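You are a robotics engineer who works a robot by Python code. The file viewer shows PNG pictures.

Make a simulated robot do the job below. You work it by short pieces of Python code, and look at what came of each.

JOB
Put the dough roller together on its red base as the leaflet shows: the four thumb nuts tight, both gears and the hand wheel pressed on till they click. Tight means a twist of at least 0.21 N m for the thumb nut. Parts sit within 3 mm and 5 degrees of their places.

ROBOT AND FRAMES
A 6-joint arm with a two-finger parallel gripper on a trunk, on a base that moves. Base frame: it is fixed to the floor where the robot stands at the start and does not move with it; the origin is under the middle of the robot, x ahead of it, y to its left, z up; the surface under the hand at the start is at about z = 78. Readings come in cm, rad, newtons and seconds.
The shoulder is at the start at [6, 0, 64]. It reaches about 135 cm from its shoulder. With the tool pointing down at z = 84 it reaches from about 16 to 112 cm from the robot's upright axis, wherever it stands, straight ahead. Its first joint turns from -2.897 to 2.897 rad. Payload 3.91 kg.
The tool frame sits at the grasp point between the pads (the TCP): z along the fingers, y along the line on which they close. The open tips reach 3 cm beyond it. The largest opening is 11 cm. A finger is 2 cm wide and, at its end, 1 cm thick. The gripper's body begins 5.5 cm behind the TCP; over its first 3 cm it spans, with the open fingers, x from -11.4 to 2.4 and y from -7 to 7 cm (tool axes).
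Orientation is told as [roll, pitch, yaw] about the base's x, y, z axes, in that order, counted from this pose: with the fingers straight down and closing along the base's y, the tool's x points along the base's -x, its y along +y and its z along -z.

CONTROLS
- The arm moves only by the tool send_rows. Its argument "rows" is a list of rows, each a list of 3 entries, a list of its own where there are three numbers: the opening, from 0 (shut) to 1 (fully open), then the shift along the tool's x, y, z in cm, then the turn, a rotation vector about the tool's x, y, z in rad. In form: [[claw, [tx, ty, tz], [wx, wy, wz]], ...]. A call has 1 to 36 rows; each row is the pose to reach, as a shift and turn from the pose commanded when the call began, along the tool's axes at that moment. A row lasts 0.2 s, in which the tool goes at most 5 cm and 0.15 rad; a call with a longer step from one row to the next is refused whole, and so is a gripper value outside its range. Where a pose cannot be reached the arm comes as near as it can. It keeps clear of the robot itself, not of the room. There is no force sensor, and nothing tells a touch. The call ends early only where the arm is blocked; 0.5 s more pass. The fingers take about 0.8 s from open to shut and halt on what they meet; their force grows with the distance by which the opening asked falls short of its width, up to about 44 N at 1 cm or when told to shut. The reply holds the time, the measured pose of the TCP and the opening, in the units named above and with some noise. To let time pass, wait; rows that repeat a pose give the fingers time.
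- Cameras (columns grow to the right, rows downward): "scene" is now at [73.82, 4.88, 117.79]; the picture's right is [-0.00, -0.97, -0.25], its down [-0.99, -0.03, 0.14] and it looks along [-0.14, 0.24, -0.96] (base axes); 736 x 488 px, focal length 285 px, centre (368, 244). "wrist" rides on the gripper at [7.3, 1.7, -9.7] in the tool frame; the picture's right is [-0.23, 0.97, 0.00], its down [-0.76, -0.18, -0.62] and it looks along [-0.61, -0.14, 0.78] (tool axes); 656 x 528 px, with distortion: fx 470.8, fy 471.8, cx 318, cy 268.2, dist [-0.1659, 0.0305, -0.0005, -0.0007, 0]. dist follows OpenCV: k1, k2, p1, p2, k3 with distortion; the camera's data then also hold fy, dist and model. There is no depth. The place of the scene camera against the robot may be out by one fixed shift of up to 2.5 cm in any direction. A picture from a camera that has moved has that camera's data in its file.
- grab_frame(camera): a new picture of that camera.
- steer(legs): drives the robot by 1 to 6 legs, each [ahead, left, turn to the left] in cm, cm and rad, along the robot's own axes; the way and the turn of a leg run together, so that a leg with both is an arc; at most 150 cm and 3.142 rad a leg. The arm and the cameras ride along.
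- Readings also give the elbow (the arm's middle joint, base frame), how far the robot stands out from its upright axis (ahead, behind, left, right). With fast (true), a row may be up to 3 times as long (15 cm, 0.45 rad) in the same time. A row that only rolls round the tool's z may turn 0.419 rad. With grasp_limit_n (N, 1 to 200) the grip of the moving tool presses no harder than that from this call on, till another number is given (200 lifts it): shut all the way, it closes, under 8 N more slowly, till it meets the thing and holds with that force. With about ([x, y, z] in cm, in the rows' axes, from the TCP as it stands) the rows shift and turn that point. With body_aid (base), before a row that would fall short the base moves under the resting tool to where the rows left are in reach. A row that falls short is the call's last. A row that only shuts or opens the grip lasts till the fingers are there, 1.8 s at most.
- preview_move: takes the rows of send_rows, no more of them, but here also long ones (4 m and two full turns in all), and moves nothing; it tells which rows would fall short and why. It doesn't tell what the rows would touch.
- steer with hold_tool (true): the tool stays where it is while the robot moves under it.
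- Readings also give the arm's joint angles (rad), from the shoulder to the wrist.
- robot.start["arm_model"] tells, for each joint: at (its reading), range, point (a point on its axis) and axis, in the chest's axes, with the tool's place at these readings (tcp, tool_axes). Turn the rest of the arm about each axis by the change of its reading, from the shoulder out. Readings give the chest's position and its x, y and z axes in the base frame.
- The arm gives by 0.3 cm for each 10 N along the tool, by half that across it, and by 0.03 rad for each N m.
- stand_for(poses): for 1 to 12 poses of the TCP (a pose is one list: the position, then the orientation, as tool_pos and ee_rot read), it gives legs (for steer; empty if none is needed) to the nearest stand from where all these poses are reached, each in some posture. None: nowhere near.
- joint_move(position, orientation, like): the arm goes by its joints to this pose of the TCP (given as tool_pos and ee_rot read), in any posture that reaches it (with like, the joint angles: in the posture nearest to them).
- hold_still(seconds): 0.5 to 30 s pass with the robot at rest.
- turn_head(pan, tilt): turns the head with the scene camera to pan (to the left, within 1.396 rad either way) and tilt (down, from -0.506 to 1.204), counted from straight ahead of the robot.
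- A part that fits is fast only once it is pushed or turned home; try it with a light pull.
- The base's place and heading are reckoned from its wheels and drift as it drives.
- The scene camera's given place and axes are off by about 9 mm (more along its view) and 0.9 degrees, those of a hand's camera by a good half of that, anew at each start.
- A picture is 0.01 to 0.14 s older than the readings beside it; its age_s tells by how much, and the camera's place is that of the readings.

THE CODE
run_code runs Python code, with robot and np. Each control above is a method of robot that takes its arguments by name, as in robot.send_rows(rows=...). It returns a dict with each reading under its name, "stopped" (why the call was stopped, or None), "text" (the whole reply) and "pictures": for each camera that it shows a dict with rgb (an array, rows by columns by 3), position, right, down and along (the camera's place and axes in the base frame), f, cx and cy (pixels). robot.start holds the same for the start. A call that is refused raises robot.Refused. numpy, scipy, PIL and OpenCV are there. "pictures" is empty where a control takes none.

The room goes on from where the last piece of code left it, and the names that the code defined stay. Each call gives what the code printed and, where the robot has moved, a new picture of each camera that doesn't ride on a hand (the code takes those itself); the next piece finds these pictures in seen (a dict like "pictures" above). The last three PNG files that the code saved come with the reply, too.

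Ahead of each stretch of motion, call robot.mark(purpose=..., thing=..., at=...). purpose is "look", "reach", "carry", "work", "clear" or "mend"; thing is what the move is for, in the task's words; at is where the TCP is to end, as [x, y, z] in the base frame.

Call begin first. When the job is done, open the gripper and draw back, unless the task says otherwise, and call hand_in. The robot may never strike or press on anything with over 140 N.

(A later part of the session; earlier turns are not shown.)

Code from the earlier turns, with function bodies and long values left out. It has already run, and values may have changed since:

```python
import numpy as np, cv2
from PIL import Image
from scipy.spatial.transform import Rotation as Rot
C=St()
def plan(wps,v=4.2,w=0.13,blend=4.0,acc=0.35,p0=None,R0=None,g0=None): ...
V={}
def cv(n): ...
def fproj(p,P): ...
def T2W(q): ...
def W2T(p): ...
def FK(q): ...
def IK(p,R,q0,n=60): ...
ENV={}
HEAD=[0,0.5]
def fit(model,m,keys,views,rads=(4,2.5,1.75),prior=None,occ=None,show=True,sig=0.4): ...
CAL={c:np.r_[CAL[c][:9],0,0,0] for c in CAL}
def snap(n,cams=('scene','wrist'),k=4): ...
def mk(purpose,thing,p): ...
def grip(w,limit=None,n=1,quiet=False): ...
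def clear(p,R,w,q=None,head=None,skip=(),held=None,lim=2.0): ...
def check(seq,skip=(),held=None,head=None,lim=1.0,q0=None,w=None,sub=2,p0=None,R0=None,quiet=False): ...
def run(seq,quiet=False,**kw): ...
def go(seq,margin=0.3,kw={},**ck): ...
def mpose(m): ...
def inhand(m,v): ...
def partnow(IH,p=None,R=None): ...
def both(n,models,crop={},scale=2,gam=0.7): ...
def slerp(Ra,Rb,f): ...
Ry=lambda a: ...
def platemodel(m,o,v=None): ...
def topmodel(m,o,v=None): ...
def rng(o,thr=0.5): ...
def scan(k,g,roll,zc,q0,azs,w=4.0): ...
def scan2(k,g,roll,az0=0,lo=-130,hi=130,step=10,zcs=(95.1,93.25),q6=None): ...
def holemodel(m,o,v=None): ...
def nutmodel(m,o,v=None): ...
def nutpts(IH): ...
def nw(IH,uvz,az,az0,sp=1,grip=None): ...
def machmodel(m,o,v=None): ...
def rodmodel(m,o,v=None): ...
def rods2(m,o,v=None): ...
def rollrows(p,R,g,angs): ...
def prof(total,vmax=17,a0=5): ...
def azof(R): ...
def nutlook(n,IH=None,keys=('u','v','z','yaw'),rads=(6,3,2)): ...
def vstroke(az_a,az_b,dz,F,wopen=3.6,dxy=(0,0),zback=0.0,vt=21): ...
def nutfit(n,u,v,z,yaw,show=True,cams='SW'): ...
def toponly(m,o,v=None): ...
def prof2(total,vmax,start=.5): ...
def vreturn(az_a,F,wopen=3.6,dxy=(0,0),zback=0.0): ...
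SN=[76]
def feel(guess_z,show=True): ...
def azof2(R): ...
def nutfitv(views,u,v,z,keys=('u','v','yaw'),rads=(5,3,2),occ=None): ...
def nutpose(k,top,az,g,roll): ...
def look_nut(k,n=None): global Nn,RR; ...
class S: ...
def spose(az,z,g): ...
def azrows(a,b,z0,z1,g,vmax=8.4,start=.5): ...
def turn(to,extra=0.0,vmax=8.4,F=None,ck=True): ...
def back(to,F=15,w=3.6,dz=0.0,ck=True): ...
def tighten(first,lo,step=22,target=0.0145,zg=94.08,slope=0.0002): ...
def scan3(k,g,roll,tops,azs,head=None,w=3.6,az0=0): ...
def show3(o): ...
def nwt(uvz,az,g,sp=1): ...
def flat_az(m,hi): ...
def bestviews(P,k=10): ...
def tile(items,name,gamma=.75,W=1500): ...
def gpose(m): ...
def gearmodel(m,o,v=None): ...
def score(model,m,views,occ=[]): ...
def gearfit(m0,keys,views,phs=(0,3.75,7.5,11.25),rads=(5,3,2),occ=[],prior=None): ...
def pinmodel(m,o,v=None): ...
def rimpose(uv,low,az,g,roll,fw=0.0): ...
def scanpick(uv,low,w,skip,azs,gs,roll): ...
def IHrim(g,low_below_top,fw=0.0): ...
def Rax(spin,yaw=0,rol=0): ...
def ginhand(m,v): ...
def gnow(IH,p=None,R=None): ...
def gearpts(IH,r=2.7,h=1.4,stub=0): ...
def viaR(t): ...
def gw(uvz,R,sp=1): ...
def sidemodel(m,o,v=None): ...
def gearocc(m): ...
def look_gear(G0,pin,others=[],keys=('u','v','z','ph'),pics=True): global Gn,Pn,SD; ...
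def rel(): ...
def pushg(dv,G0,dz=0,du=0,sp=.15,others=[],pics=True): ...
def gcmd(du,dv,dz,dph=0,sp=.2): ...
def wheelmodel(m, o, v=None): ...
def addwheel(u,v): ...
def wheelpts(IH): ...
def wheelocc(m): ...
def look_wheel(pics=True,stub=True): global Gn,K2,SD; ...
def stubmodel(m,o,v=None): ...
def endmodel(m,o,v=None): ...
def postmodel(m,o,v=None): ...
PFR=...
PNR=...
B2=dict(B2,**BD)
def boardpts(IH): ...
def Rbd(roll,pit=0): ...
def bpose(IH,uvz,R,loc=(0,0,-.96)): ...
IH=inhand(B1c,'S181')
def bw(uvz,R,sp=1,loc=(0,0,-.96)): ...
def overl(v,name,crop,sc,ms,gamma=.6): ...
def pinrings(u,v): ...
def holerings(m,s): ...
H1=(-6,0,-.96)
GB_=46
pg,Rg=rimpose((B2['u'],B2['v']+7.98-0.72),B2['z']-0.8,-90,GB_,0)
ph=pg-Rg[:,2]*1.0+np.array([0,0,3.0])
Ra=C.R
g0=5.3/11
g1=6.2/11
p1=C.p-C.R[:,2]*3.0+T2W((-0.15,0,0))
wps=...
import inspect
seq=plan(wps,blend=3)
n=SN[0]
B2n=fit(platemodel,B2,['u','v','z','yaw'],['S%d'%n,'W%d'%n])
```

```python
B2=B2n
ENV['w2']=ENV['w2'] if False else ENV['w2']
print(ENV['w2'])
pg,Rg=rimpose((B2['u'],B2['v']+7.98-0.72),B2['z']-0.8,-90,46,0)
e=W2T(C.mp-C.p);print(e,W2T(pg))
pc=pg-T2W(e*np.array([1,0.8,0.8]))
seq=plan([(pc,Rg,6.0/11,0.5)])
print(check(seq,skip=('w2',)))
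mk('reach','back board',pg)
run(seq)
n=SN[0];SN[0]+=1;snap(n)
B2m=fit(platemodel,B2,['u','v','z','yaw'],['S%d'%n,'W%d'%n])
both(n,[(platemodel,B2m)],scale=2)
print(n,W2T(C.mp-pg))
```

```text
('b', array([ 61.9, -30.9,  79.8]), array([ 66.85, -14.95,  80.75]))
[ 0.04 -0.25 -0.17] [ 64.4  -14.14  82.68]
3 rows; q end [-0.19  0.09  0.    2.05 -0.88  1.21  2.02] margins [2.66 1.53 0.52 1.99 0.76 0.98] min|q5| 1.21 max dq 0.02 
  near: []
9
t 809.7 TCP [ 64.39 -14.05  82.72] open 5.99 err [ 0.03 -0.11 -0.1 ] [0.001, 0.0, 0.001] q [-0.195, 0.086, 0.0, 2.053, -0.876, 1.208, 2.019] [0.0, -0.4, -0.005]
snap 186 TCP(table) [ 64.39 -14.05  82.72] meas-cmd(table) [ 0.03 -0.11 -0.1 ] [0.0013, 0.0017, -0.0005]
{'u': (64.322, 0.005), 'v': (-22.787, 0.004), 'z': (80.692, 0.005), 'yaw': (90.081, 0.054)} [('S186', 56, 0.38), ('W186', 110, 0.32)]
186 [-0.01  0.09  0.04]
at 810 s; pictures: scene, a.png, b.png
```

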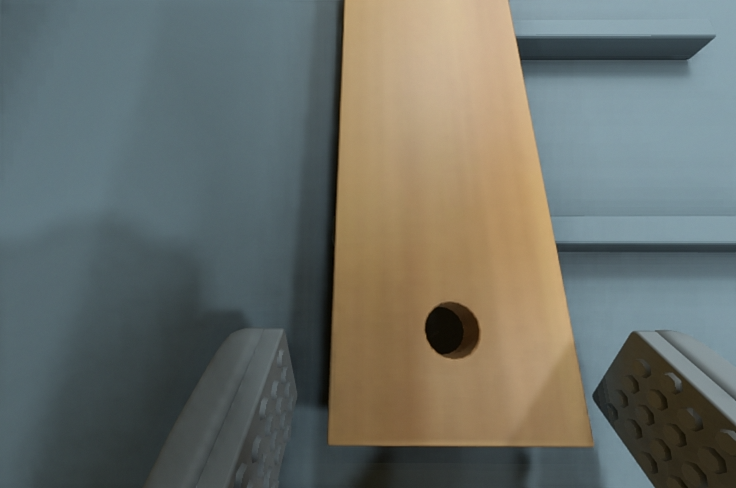

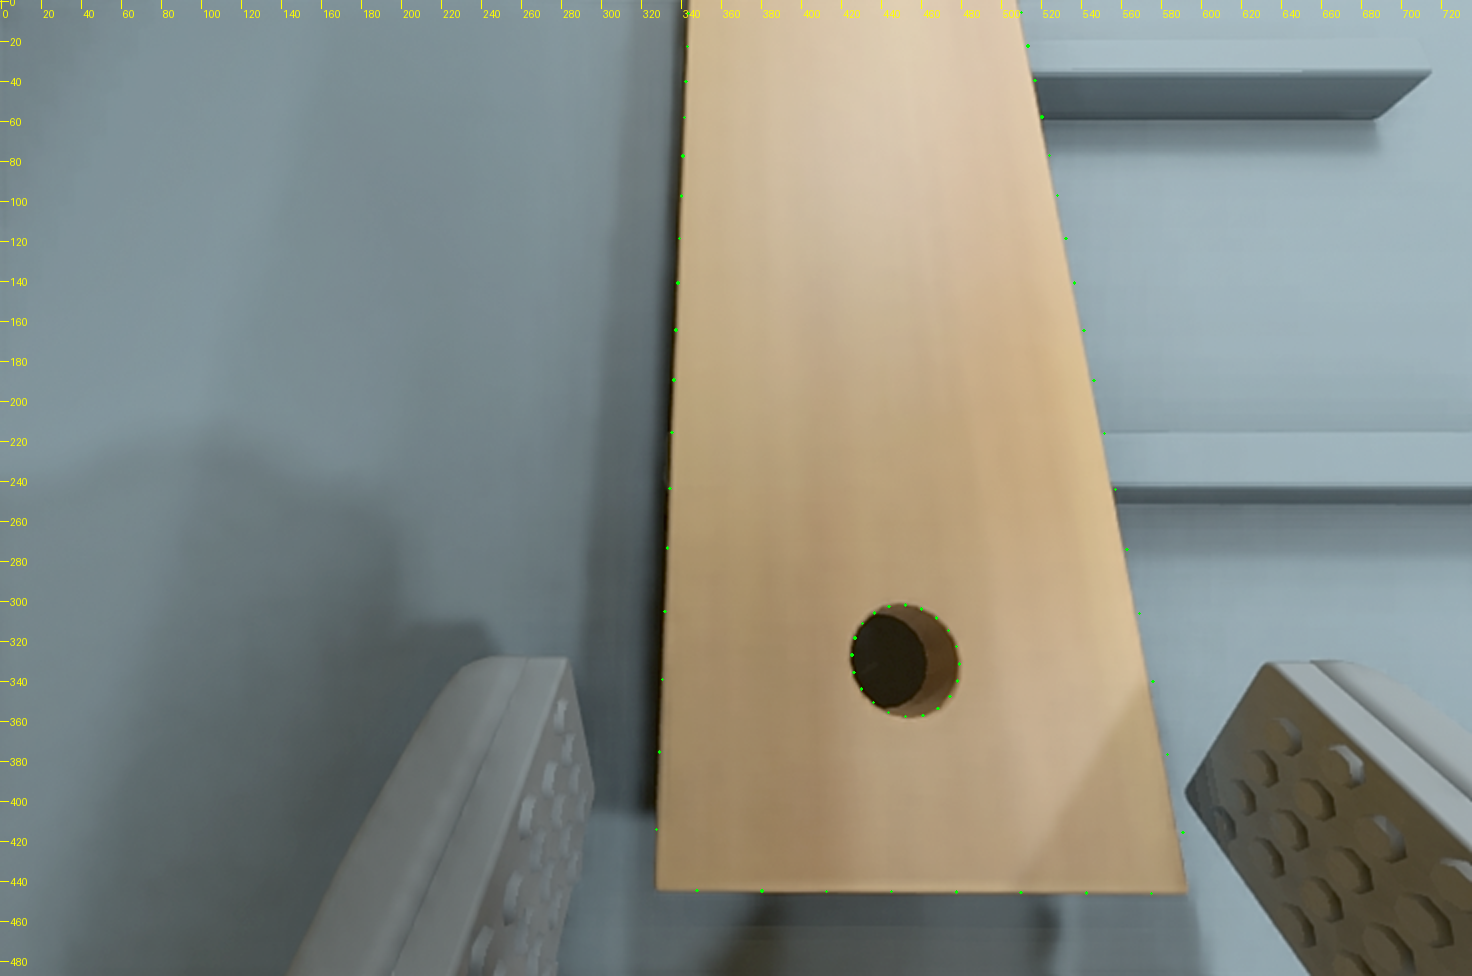

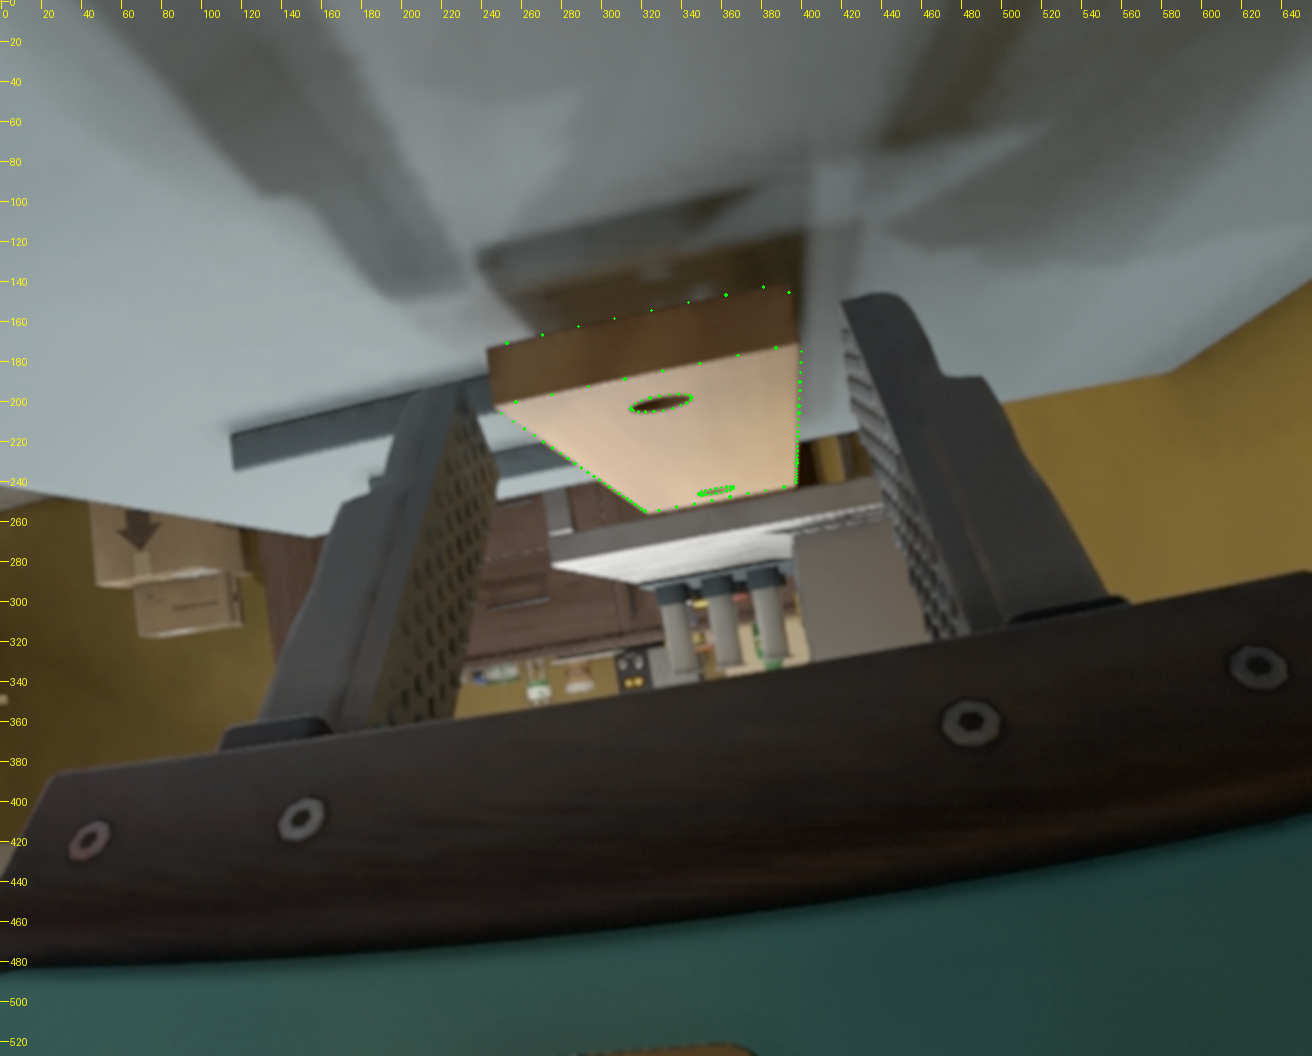

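```python
grip(0,200)
n=SN[0];SN[0]+=1;snap(n)
B2g=fit(platemodel,B2m,['u','v','z','yaw','pit','rol'],['S%d'%n,'W%d'%n])
both(n,[(platemodel,B2g)],scale=2)
IH=inhand(B2g,'S%d'%n);print(IH,partnow(IH))
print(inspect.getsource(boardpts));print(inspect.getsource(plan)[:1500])
```

```text
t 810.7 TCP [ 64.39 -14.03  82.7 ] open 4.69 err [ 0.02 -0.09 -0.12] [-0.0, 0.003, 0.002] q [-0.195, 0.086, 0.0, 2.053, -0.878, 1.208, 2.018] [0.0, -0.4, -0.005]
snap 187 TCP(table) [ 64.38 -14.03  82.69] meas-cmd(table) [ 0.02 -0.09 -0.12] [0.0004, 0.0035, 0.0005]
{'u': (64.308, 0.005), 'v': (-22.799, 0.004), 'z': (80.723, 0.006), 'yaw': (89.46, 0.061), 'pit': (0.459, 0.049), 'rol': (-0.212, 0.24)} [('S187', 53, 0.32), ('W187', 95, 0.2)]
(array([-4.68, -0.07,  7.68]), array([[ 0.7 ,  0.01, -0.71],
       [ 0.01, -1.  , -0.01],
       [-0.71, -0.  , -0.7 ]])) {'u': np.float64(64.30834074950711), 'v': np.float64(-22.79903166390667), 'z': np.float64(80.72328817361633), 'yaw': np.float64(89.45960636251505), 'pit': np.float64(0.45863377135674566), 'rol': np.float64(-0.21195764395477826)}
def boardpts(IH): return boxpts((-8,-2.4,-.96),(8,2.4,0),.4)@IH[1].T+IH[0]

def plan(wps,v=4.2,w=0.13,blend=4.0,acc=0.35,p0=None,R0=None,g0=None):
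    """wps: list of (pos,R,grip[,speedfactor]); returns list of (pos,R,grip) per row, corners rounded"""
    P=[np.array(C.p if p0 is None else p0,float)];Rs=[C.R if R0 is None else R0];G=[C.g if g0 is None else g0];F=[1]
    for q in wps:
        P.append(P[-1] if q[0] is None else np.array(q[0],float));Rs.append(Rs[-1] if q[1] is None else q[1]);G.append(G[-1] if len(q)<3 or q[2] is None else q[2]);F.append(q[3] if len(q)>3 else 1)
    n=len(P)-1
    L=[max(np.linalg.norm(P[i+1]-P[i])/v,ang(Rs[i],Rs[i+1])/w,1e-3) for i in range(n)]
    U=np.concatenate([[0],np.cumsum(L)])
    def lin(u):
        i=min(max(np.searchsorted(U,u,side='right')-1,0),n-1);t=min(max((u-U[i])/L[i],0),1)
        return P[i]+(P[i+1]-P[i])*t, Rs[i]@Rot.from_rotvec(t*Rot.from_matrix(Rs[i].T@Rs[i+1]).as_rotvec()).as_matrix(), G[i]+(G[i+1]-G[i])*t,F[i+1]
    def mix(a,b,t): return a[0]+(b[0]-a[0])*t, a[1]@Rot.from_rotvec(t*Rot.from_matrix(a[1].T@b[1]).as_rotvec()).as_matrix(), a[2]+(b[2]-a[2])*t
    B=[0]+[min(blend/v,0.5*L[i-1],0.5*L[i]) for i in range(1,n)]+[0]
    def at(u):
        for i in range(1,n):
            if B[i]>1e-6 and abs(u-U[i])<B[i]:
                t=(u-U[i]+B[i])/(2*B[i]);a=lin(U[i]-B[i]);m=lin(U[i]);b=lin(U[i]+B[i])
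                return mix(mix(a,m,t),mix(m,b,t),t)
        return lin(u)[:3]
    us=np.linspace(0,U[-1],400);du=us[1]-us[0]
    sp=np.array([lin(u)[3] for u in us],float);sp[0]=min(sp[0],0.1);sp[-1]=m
at 811 s; pictures: scene, a.png, b.png
```

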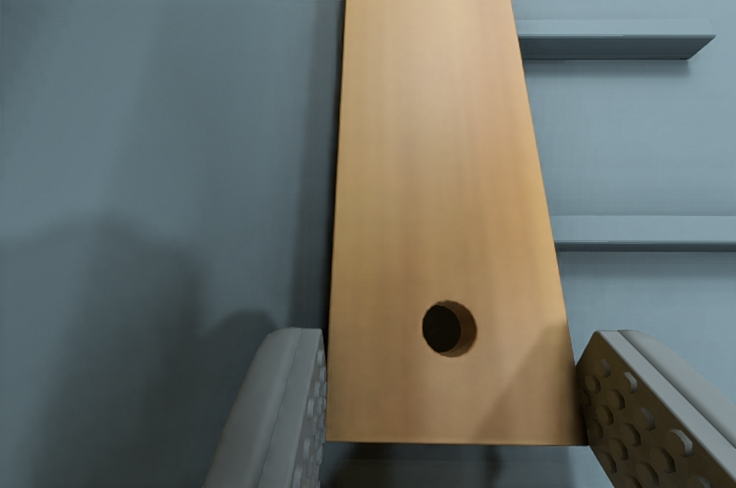

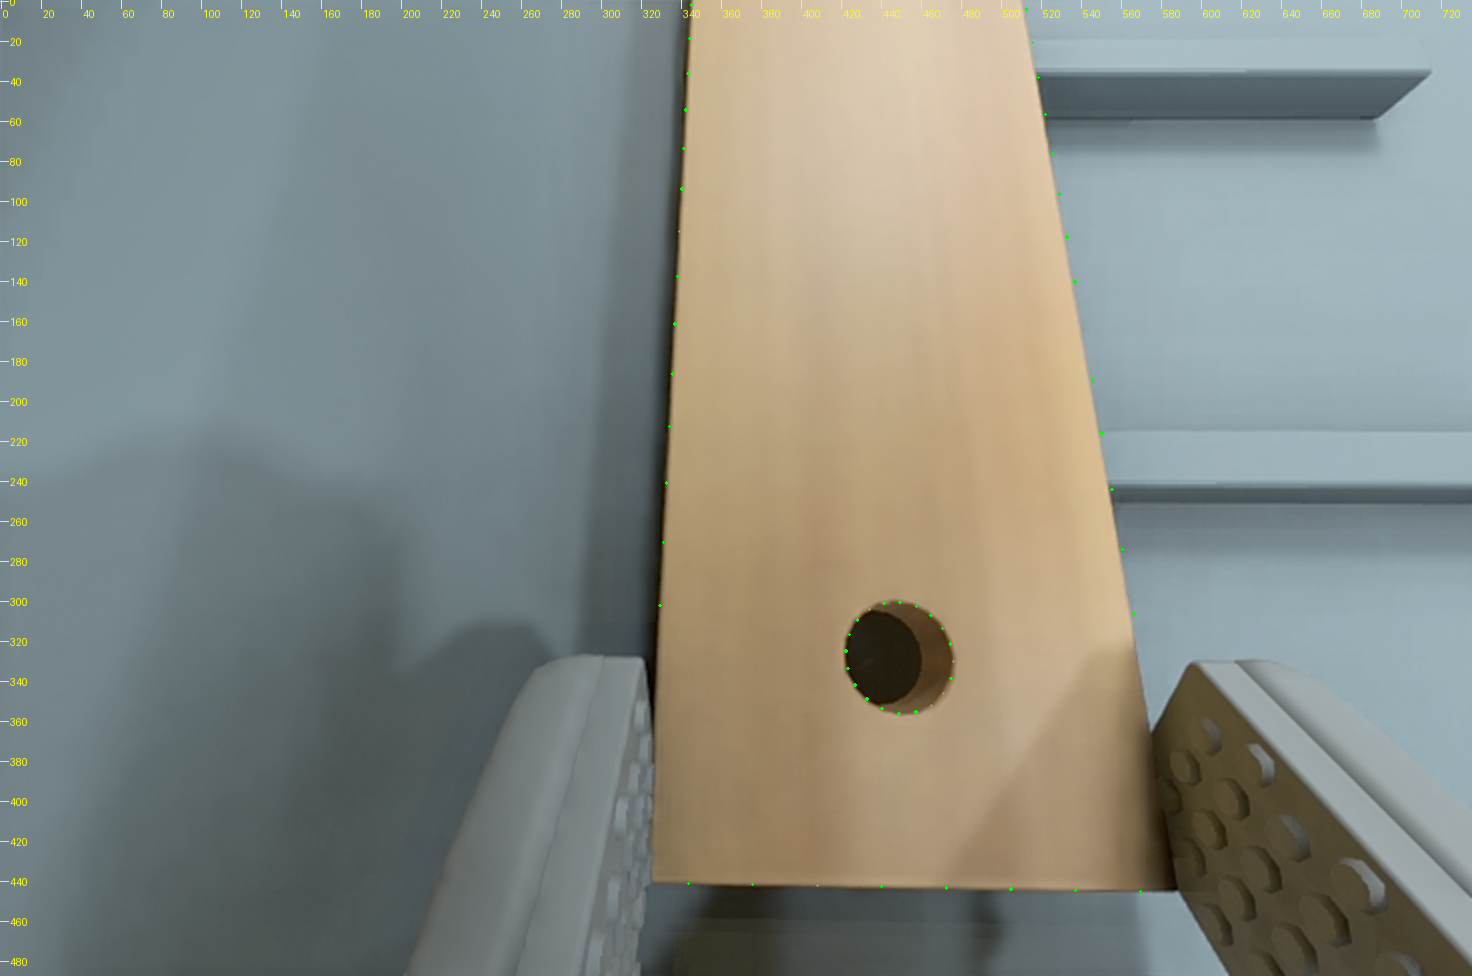

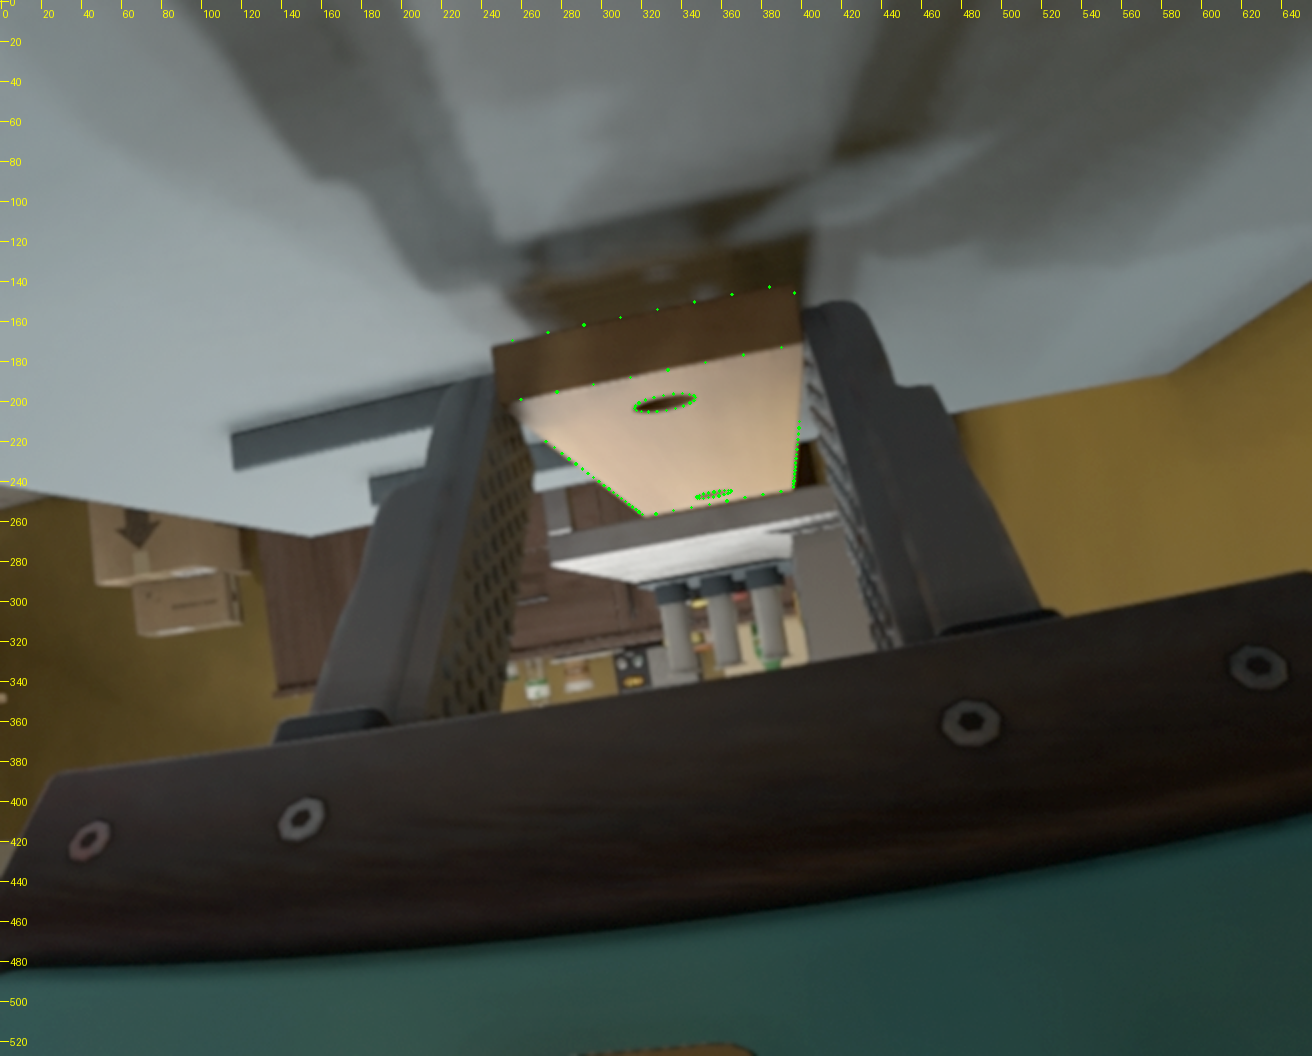

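```python
ENV.pop('w2')
pe,Re=bpose(IH,(75.15,34.48,86.7),Rbd(-5.5,-26.3),H1)
print(W2T(pe))
mk('carry','back board',pe)
seq=plan([(C.p+T2W((0,0.3,2.2)),C.R,0,0.35)])
print(check(seq,w=4.7,held=boardpts(IH)))
run(seq)
n=SN[0];SN[0]+=1;snap(n)
m0=dict(B2g);m0.update(partnow(IH))
B2h=fit(platemodel,m0,['u','v','z','yaw','pit','rol'],['S%d'%n,'W%d'%n])
both(n,[(platemodel,B2h)],scale=1.5)
IH2=inhand(B2h,'S%d'%n);print(IH2[0],IH[0],np.degrees(Rot.from_matrix(IH[1].T@IH2[1]).as_rotvec()))
```

```text
[74.86 46.38 95.92]
3 rows; q end [-0.2   0.07  0.    2.02 -0.86  1.24  1.99] margins [2.66 1.54 0.52 1.99 0.77 0.99] min|q5| 1.21 max dq 0.01 
  near: ['held-rl3 0.40@0', 'held-rl4 0.46@0']
0.4
t 811.8 TCP [ 64.41 -13.83  84.76] open 4.69 err [ 0.05 -0.19 -0.26] [0.002, 0.004, -0.002] q [-0.199, 0.068, 0.0, 2.03, -0.862, 1.237, 1.986] [0.0, -0.4, -0.005]
snap 188 TCP(table) [ 64.37 -13.79  84.78] meas-cmd(table) [ 0.01 -0.16 -0.23] [0.0028, 0.0051, -0.0008]
{'u': (64.274, 0.006), 'v': (-22.561, 0.005), 'z': (82.786, 0.006), 'yaw': (89.293, 0.065), 'pit': (0.243, 0.047), 'rol': (-0.104, 0.242)} [('S188', 50, 0.48), ('W188', 98, 0.16)]
[-4.68 -0.08  7.68] [-4.68 -0.07  7.68] [ 0.01 -0.07 -0.09]
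at 812 s; pictures: scene, a.png, b.png
```

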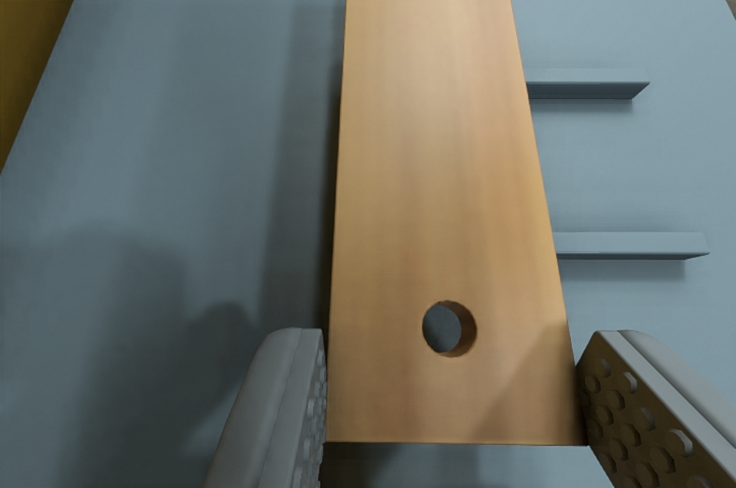

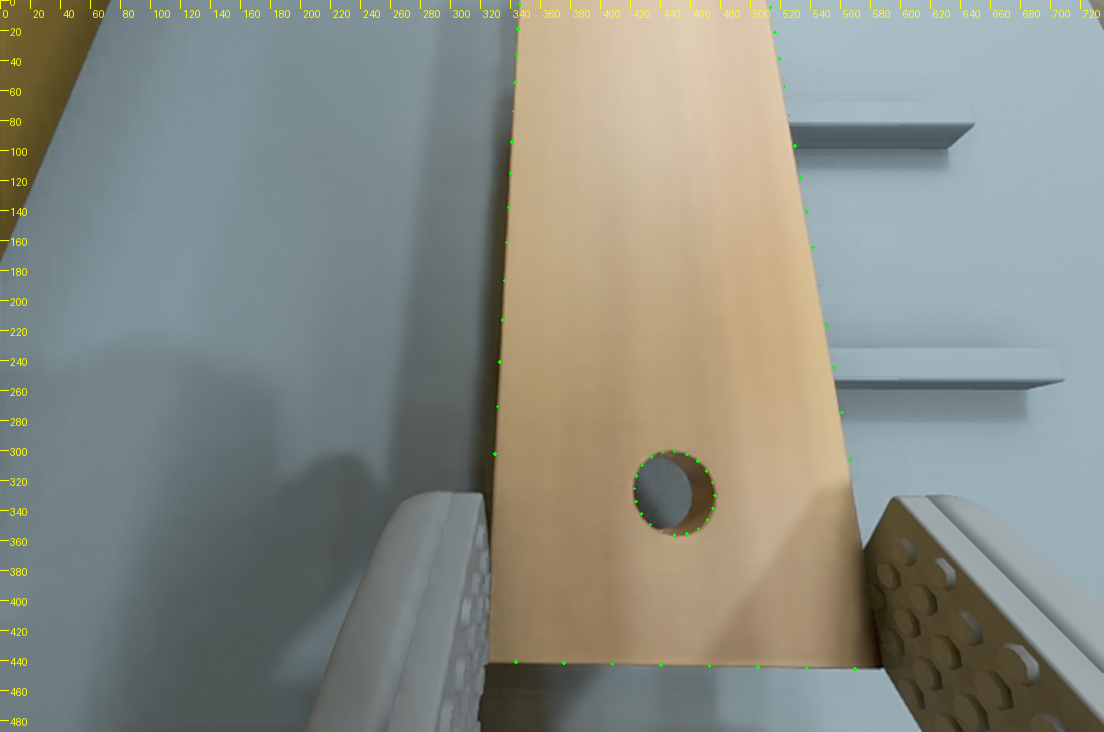

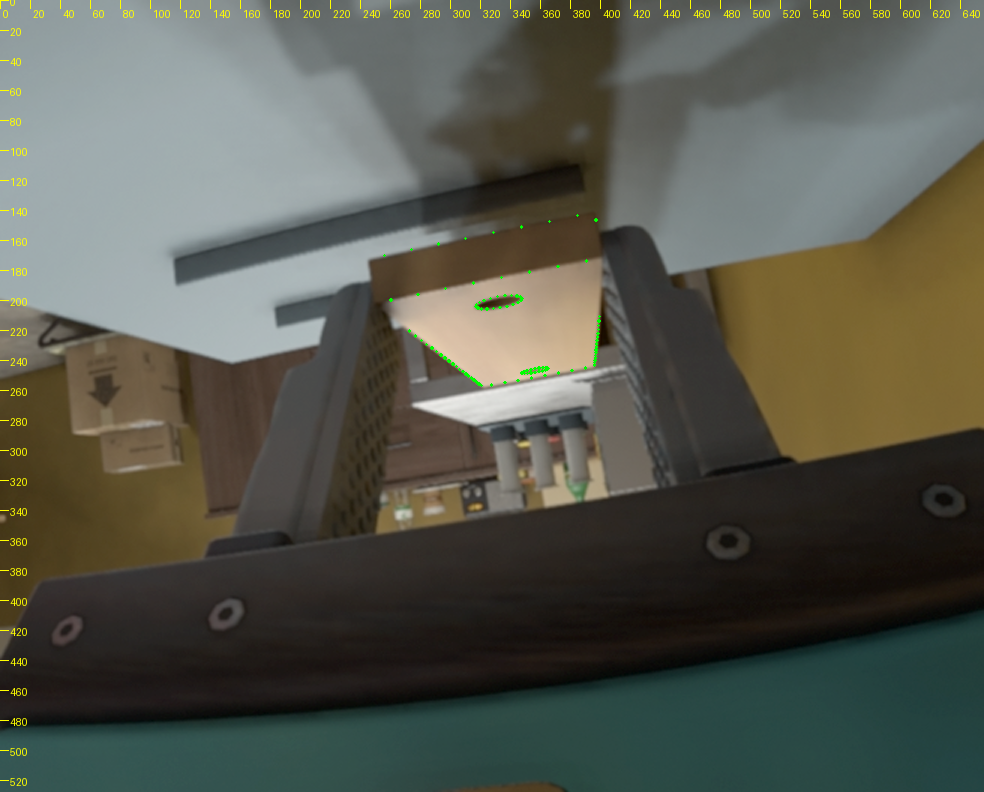

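```python
IH=IH2;HB=boardpts(IH)
for k,v_ in ENV.items(): print(k,v_)
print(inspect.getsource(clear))
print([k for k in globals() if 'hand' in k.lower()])
```

```text
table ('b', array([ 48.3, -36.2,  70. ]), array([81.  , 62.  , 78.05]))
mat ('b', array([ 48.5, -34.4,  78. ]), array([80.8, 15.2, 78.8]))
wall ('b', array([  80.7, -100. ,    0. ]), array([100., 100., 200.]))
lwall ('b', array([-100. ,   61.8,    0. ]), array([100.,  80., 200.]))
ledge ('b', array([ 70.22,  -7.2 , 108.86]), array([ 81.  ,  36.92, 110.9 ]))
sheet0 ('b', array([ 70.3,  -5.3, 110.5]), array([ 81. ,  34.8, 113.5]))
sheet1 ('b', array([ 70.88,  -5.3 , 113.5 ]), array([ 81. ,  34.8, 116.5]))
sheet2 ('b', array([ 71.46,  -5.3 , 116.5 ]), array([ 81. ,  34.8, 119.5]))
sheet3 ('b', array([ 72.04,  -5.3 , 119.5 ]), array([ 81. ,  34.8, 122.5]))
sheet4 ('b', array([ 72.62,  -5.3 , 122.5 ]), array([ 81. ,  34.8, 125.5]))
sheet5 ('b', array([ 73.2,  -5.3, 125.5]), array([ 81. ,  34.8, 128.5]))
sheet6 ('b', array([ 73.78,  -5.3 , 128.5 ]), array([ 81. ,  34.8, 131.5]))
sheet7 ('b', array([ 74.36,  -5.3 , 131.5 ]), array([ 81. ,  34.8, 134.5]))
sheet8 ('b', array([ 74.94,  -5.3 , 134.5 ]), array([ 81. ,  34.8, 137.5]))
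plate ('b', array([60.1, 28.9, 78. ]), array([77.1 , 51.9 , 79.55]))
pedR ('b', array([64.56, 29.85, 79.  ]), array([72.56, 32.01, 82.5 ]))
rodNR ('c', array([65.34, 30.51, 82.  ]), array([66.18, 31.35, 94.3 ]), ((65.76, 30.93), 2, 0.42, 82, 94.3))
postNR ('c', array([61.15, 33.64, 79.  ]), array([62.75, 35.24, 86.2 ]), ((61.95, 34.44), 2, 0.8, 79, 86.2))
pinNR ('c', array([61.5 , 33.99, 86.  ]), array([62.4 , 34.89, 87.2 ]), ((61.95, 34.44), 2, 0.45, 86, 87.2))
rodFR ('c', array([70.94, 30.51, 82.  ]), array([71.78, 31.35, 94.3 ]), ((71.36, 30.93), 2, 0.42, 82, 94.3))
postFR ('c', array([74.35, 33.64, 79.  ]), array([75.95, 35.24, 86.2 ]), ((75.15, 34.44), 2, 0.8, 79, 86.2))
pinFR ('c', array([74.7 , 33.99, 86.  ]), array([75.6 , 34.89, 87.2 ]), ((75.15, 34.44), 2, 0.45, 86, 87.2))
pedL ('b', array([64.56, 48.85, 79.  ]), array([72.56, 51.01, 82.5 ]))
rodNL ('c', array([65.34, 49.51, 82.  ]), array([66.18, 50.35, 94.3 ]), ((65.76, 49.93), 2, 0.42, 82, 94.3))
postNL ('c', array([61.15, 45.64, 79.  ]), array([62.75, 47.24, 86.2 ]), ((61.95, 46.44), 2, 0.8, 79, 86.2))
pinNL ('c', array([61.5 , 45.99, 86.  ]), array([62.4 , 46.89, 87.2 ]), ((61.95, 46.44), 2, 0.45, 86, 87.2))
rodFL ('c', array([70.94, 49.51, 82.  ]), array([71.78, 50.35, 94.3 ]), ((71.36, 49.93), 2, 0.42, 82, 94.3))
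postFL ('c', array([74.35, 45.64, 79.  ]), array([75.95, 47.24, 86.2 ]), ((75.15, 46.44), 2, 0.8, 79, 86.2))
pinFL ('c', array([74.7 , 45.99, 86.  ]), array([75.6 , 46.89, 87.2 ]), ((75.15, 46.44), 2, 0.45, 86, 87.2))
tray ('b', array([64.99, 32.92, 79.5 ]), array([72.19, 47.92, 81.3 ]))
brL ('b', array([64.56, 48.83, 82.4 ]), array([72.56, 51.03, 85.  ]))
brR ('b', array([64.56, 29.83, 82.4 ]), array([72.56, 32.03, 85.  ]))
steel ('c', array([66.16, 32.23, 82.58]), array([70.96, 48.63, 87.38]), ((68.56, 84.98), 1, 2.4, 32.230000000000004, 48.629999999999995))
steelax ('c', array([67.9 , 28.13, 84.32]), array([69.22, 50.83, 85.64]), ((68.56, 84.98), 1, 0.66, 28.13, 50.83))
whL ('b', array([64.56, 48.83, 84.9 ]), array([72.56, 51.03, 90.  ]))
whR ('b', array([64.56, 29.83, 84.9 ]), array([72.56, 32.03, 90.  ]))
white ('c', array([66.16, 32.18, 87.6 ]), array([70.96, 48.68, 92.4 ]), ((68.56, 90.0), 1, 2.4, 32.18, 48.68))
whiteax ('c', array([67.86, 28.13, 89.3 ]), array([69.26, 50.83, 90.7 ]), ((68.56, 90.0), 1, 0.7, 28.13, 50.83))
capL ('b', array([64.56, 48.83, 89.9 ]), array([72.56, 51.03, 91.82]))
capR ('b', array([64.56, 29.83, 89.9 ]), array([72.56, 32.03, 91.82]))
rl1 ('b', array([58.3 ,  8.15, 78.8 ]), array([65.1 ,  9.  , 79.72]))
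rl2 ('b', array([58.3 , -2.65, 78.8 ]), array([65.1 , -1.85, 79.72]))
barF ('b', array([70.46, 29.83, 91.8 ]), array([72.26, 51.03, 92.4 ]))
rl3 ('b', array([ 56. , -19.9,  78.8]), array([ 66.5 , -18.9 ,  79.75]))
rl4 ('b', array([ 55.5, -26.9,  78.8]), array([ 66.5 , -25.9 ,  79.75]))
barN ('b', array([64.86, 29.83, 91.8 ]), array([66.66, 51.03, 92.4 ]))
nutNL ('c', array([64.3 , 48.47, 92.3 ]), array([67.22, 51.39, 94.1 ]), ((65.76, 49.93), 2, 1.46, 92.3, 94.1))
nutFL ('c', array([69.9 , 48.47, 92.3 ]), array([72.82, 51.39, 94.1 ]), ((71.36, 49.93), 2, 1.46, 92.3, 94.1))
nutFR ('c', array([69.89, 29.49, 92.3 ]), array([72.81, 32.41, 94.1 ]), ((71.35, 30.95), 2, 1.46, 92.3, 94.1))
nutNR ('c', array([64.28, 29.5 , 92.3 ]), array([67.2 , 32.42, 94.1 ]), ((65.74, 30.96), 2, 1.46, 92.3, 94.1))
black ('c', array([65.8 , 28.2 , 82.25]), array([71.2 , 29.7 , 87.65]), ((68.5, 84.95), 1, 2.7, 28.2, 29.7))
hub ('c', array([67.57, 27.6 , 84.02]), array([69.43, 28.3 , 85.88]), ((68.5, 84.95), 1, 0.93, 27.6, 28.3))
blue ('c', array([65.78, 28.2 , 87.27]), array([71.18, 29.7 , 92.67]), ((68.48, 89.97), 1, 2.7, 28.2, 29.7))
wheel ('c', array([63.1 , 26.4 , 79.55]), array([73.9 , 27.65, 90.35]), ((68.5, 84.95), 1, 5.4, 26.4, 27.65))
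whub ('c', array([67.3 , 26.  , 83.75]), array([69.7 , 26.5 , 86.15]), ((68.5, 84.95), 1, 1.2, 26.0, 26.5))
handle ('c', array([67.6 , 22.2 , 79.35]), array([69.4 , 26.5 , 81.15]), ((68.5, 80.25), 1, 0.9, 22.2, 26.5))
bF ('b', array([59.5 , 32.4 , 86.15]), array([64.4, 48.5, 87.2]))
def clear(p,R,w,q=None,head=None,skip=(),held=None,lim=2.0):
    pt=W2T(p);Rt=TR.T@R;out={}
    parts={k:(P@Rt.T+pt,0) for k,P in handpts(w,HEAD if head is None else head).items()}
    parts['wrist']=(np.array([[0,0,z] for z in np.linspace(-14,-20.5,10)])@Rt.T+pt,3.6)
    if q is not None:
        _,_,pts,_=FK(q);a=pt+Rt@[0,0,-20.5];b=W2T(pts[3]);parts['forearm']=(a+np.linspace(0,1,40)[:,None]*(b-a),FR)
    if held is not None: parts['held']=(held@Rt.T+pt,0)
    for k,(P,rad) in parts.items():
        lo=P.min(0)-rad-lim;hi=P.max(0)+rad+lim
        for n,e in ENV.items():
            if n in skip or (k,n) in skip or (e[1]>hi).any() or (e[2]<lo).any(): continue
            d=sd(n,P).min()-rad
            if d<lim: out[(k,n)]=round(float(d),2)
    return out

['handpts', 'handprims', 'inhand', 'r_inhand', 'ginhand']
at 812 s; pictures: none, as the robot has not moved
```

```python
def evalH(roll,pit,z,du=0,dv=0,w=4.7,head=None,lim=0.9):
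    p,R=bpose(IH,(75.15+du,34.48+dv,z),Rbd(roll,pit),H1)
    q,e=IK(p,R,np.array([-0.7,0.2,0,1.5,-0.3,1.2,1.6]))
    return {k:d for k,d in clear(p,R,w,q,head,(('held','pinFR'),),HB,lim).items()},W2T(p),q
for roll in(-4.5,-5.5,-6.5):
  for pit in(-25,-26.3,-27.5):
    print(roll,pit,evalH(roll,pit,86.7)[0])
print(evalH(-5.5,-26.3,86.7))
```

```text
-4.5 -25 {('finger', 'barF'): -0.19, ('rail', 'wall'): 0.23, ('held', 'postFR'): 0.13, ('held', 'whR'): 0.34, ('held', 'barF'): 0.42}
-4.5 -26.3 {('finger', 'barF'): 0.08, ('rail', 'wall'): 0.23, ('held', 'postFR'): 0.12, ('held', 'whR'): 0.34, ('held', 'barF'): 0.42}
-4.5 -27.5 {('finger', 'barF'): 0.33, ('rail', 'wall'): 0.23, ('held', 'postFR'): 0.1, ('held', 'whR'): 0.34, ('held', 'barF'): 0.42}
-5.5 -25 {('finger', 'barF'): -0.24, ('rail', 'wall'): 0.32, ('held', 'postFR'): 0.13, ('held', 'whR'): 0.35, ('held', 'barF'): 0.41}
-5.5 -26.3 {('finger', 'barF'): 0.03, ('rail', 'wall'): 0.32, ('held', 'postFR'): 0.11, ('held', 'whR'): 0.35, ('held', 'barF'): 0.41}
-5.5 -27.5 {('finger', 'barF'): 0.28, ('rail', 'wall'): 0.32, ('held', 'postFR'): 0.1, ('held', 'whR'): 0.36, ('held', 'barF'): 0.41}
-6.5 -25 {('finger', 'barF'): -0.3, ('rail', 'wall'): 0.42, ('held', 'postFR'): 0.12, ('held', 'whR'): 0.36, ('held', 'barF'): 0.4}
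-6.5 -26.3 {('finger', 'barF'): -0.03, ('rail', 'wall'): 0.42, ('held', 'postFR'): 0.1, ('held', 'whR'): 0.37, ('held', 'barF'): 0.4}
-6.5 -27.5 {('finger', 'barF'): 0.22, ('rail', 'wall'): 0.42, ('held', 'postFR'): 0.09, ('held', 'whR'): 0.37, ('held', 'barF'): 0.4}
({('finger', 'barF'): 0.03, ('rail', 'wall'): 0.32, ('held', 'postFR'): 0.11, ('held', 'whR'): 0.35, ('held', 'barF'): 0.41}, array([74.85, 46.39, 95.91]), array([-0.84,  0.48,  0.  ,  1.15, -0.31,  1.66,  2.29]))
at 812 s; pictures: none, as the robot has not moved
```

```python
RH=Rbd(-5.5,-26.6)
def hw(du,dv,dz,sp=1,R=None): return bw((75.15+du,34.48+dv,86.7+dz),RH if R is None else R,sp,H1)
wps=[(T2W((62,-6,93)),slerp(C.R,hw(0,0,0)[1],0.2),0,0.9),(T2W((58.5,22,104)),slerp(C.R,hw(0,0,0)[1],0.8),0,0.9),hw(-15,1.5,8.6,0.9),hw(-8,1.3,8.0,0.6),hw(-1.2,1.2,7.8,0.45)]
seq=plan(wps,blend=5)
print(check(seq,w=4.7,held=HB,lim=2.0))
p_,R_=seq[-1][:2]
s2=plan([hw(0,0.9,6.6,0.2),hw(0,0.2,1.5,0.25)],p0=p_,R0=R_,blend=1)
print(check(s2,w=4.7,held=HB,lim=1.5,p0=p_,R0=R_,q0=C.qe))
```

```text
26 rows; q end [-0.86  0.49  0.    0.99 -0.31  1.81  2.26] margins [1.9  1.44 0.54 2.01 0.2  0.62] min|q5| 1.24 max dq 0.06 
  near: ['held-barF 1.00@25', 'held-white 1.09@23', 'held-barN 1.15@22', 'held-nutFR 1.17@24', 'held-nutNR 1.29@22', 'cam-lwall 1.42@20', 'rail-wall 1.52@25']
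1.0
8 rows; q end [-0.84  0.49  0.    1.12 -0.31  1.69  2.28] margins [2.01 1.56 0.96 2.55 0.2  0.72] min|q5| 1.69 max dq 0.02 
  near: ['held-barF 0.24@1', 'rail-wall 0.32@3', 'held-whR 0.55@7', 'held-pinFR 0.60@7', 'held-capR 0.82@5', 'held-nutFR 1.11@0', 'held-postFR 1.32@7']
0.24
at 812 s; pictures: none, as the robot has not moved
```

```python
wps=[(T2W((62,-6,93)),slerp(C.R,hw(0,0,0)[1],0.2),0,0.9),(T2W((58.5,22,104)),slerp(C.R,hw(0,0,0)[1],0.8),0,0.9),hw(-15,1.0,8.8,0.8),hw(-8,1.1,8.2,0.55),hw(-1.0,1.1,8.0,0.4)]
seq=plan(wps,blend=5)
mk('carry','back board',hw(0,0,0)[0])
go(seq,0.8,w=4.7,held=HB,lim=2.0)
n=SN[0];SN[0]+=1;snap(n)
m0=dict(B2g);m0.update(partnow(IH));print({k:round(float(a),2) for k,a in m0.items()})
print(PFR,PNR)
both(n,[(platemodel,m0)],scale=2)
```

```text
28 rows; q end [-0.85  0.5   0.    0.99 -0.31  1.81  2.25] margins [1.91 1.44 0.54 2.01 0.2  0.62] min|q5| 1.24 max dq 0.06 
  near: ['held-nutFR 1.12@26', 'held-nutNR 1.18@23', 'held-barF 1.20@27', 'held-white 1.31@25', 'rail-wall 1.32@27', 'held-barN 1.36@24', 'cam-lwall 1.68@24']
t 818.4 TCP [ 73.98  47.31 103.82] open 4.69 err [ 0.12 -0.13 -0.15] [0.001, 0.003, 0.003] q [-0.857, 0.485, 0.0, 0.998, -0.309, 1.805, 2.253] [0.0, -0.4, -0.005]
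snap 189 TCP(table) [ 73.94  47.3  103.83] meas-cmd(table) [ 0.09 -0.14 -0.14] [0.0011, 0.0036, 0.0033]
{'u': 74.15, 'v': 40.38, 'z': 98.09, 'yaw': 90.09, 'pit': -26.66, 'rol': -5.27, 'a': 7.98, 'b': 2.4, 'h': 0.96, 'x': 6.0, 'r': 0.53}
{'u': np.float64(75.15325197647759), 'v': np.float64(34.475368914208495), 'z': np.float64(86.19941697673488), 'R': np.float64(0.7686206431990442), 'r': np.float64(0.443546442878634), 'H': np.float64(0.9838732500148151), 'rt': np.float64(0.20081470065704862)} {'u': np.float64(61.96525693384006), 'v': np.float64(34.461012795475405), 'z': np.float64(86.20308817478445), 'R': np.float64(0.7686206431990442), 'r': np.float64(0.443546442878634), 'H': np.float64(0.9838732500148151), 'rt': np.float64(0.20081470065704862)}
at 818 s; pictures: scene, a.png, b.png
```

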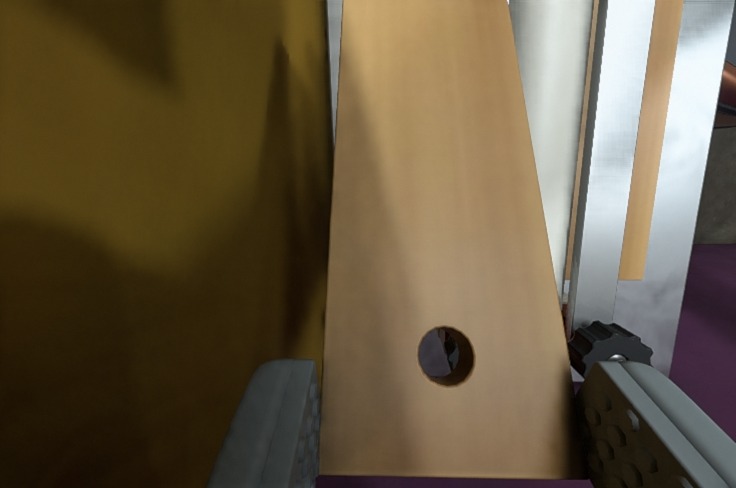

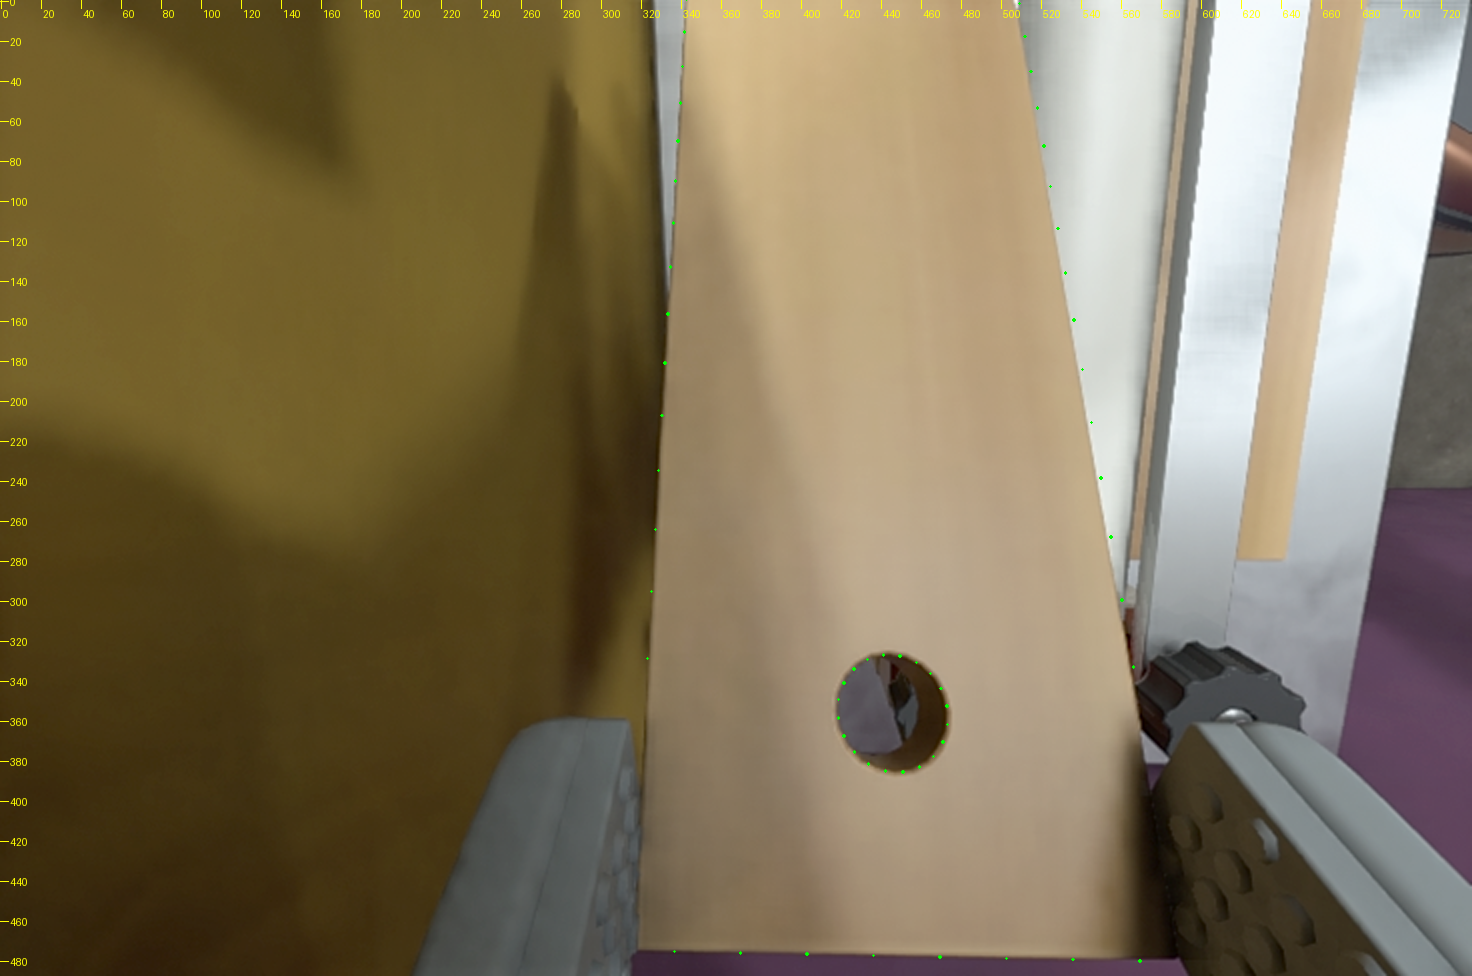

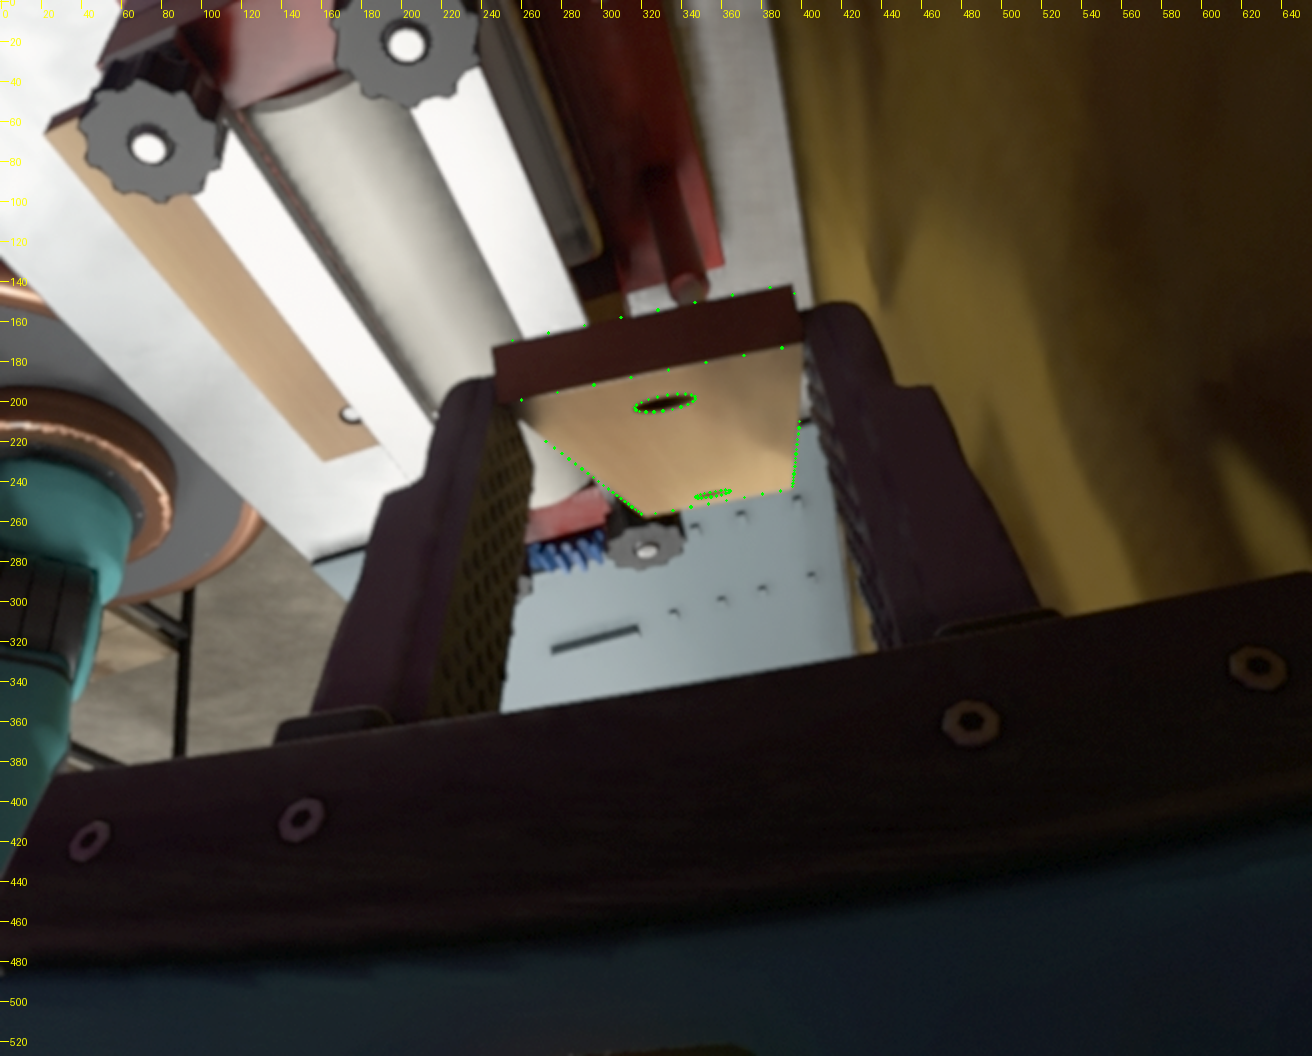

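```python
print(C.last['text'])
for nm in ['S185','S186','S187','S188','S189']:
    p=V[nm]['p'];tR=V[nm]['tR'];tp=V[nm]['tp']
    print(nm,tR.T@(np.array(p['position'])-tp),tR.T@np.array(p['along']),tR.T@np.array(p['right']))
print(HEAD)
```

```text
clock: 818.4
tool_pos: [65.31, 58.7, 103.82]
ee_rot: [0.087, -0.329, -1.462]
opening: 4.69
joint angles: [-0.857, 0.485, 0.0, 0.998, -0.309, 1.805, 2.253]
elbow: [26.84, 24.21, 114.1]
joints allow a turn about the tool's z of: [0.524, -5.061]
robot x, y, heading: [0.0, -0.4, -0.005]
stands out: [70.3, 30.5, 72.1, 30.5]
chest position: [6.3, 0.05, 63.95]
chest axes: [[1.0, -0.002, -0.0038], [0.002, 1.0, -0.0032], [0.0038, 0.0032, 1.0]]
head pan, tilt: [0.0, 0.499]
S185 [-4.58  0.04 -0.57] [0.48 0.   0.88] [ 0. -1.  0.]
S186 [-4.58  0.04 -0.57] [0.48 0.   0.88] [ 0. -1.  0.]
S187 [-4.58  0.04 -0.57] [0.48 0.   0.88] [ 0. -1.  0.]
S188 [-4.58  0.04 -0.57] [0.48 0.   0.88] [ 0. -1.  0.]
S189 [-4.58  0.04 -0.57] [0.48 0.   0.88] [ 0. -1.  0.]
[0, 0.5]
at 818 s; pictures: none, as the robot has not moved
```

```python
for nm,m in (('S188',B2h),('S189',m0)):
    c,R=mpose(m);print(nm,fproj(cv(nm),np.array([c+R@np.array([6,0,0])])))
a=np.concatenate([V['S188']['p']['rgb'],V['S189']['p']['rgb']],1);Image.fromarray(a).save('a.png')
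```

```text
S188 [[449.18 327.6 ]]
S189 [[445.97 355.5 ]]
at 818 s; pictures: a.png
```

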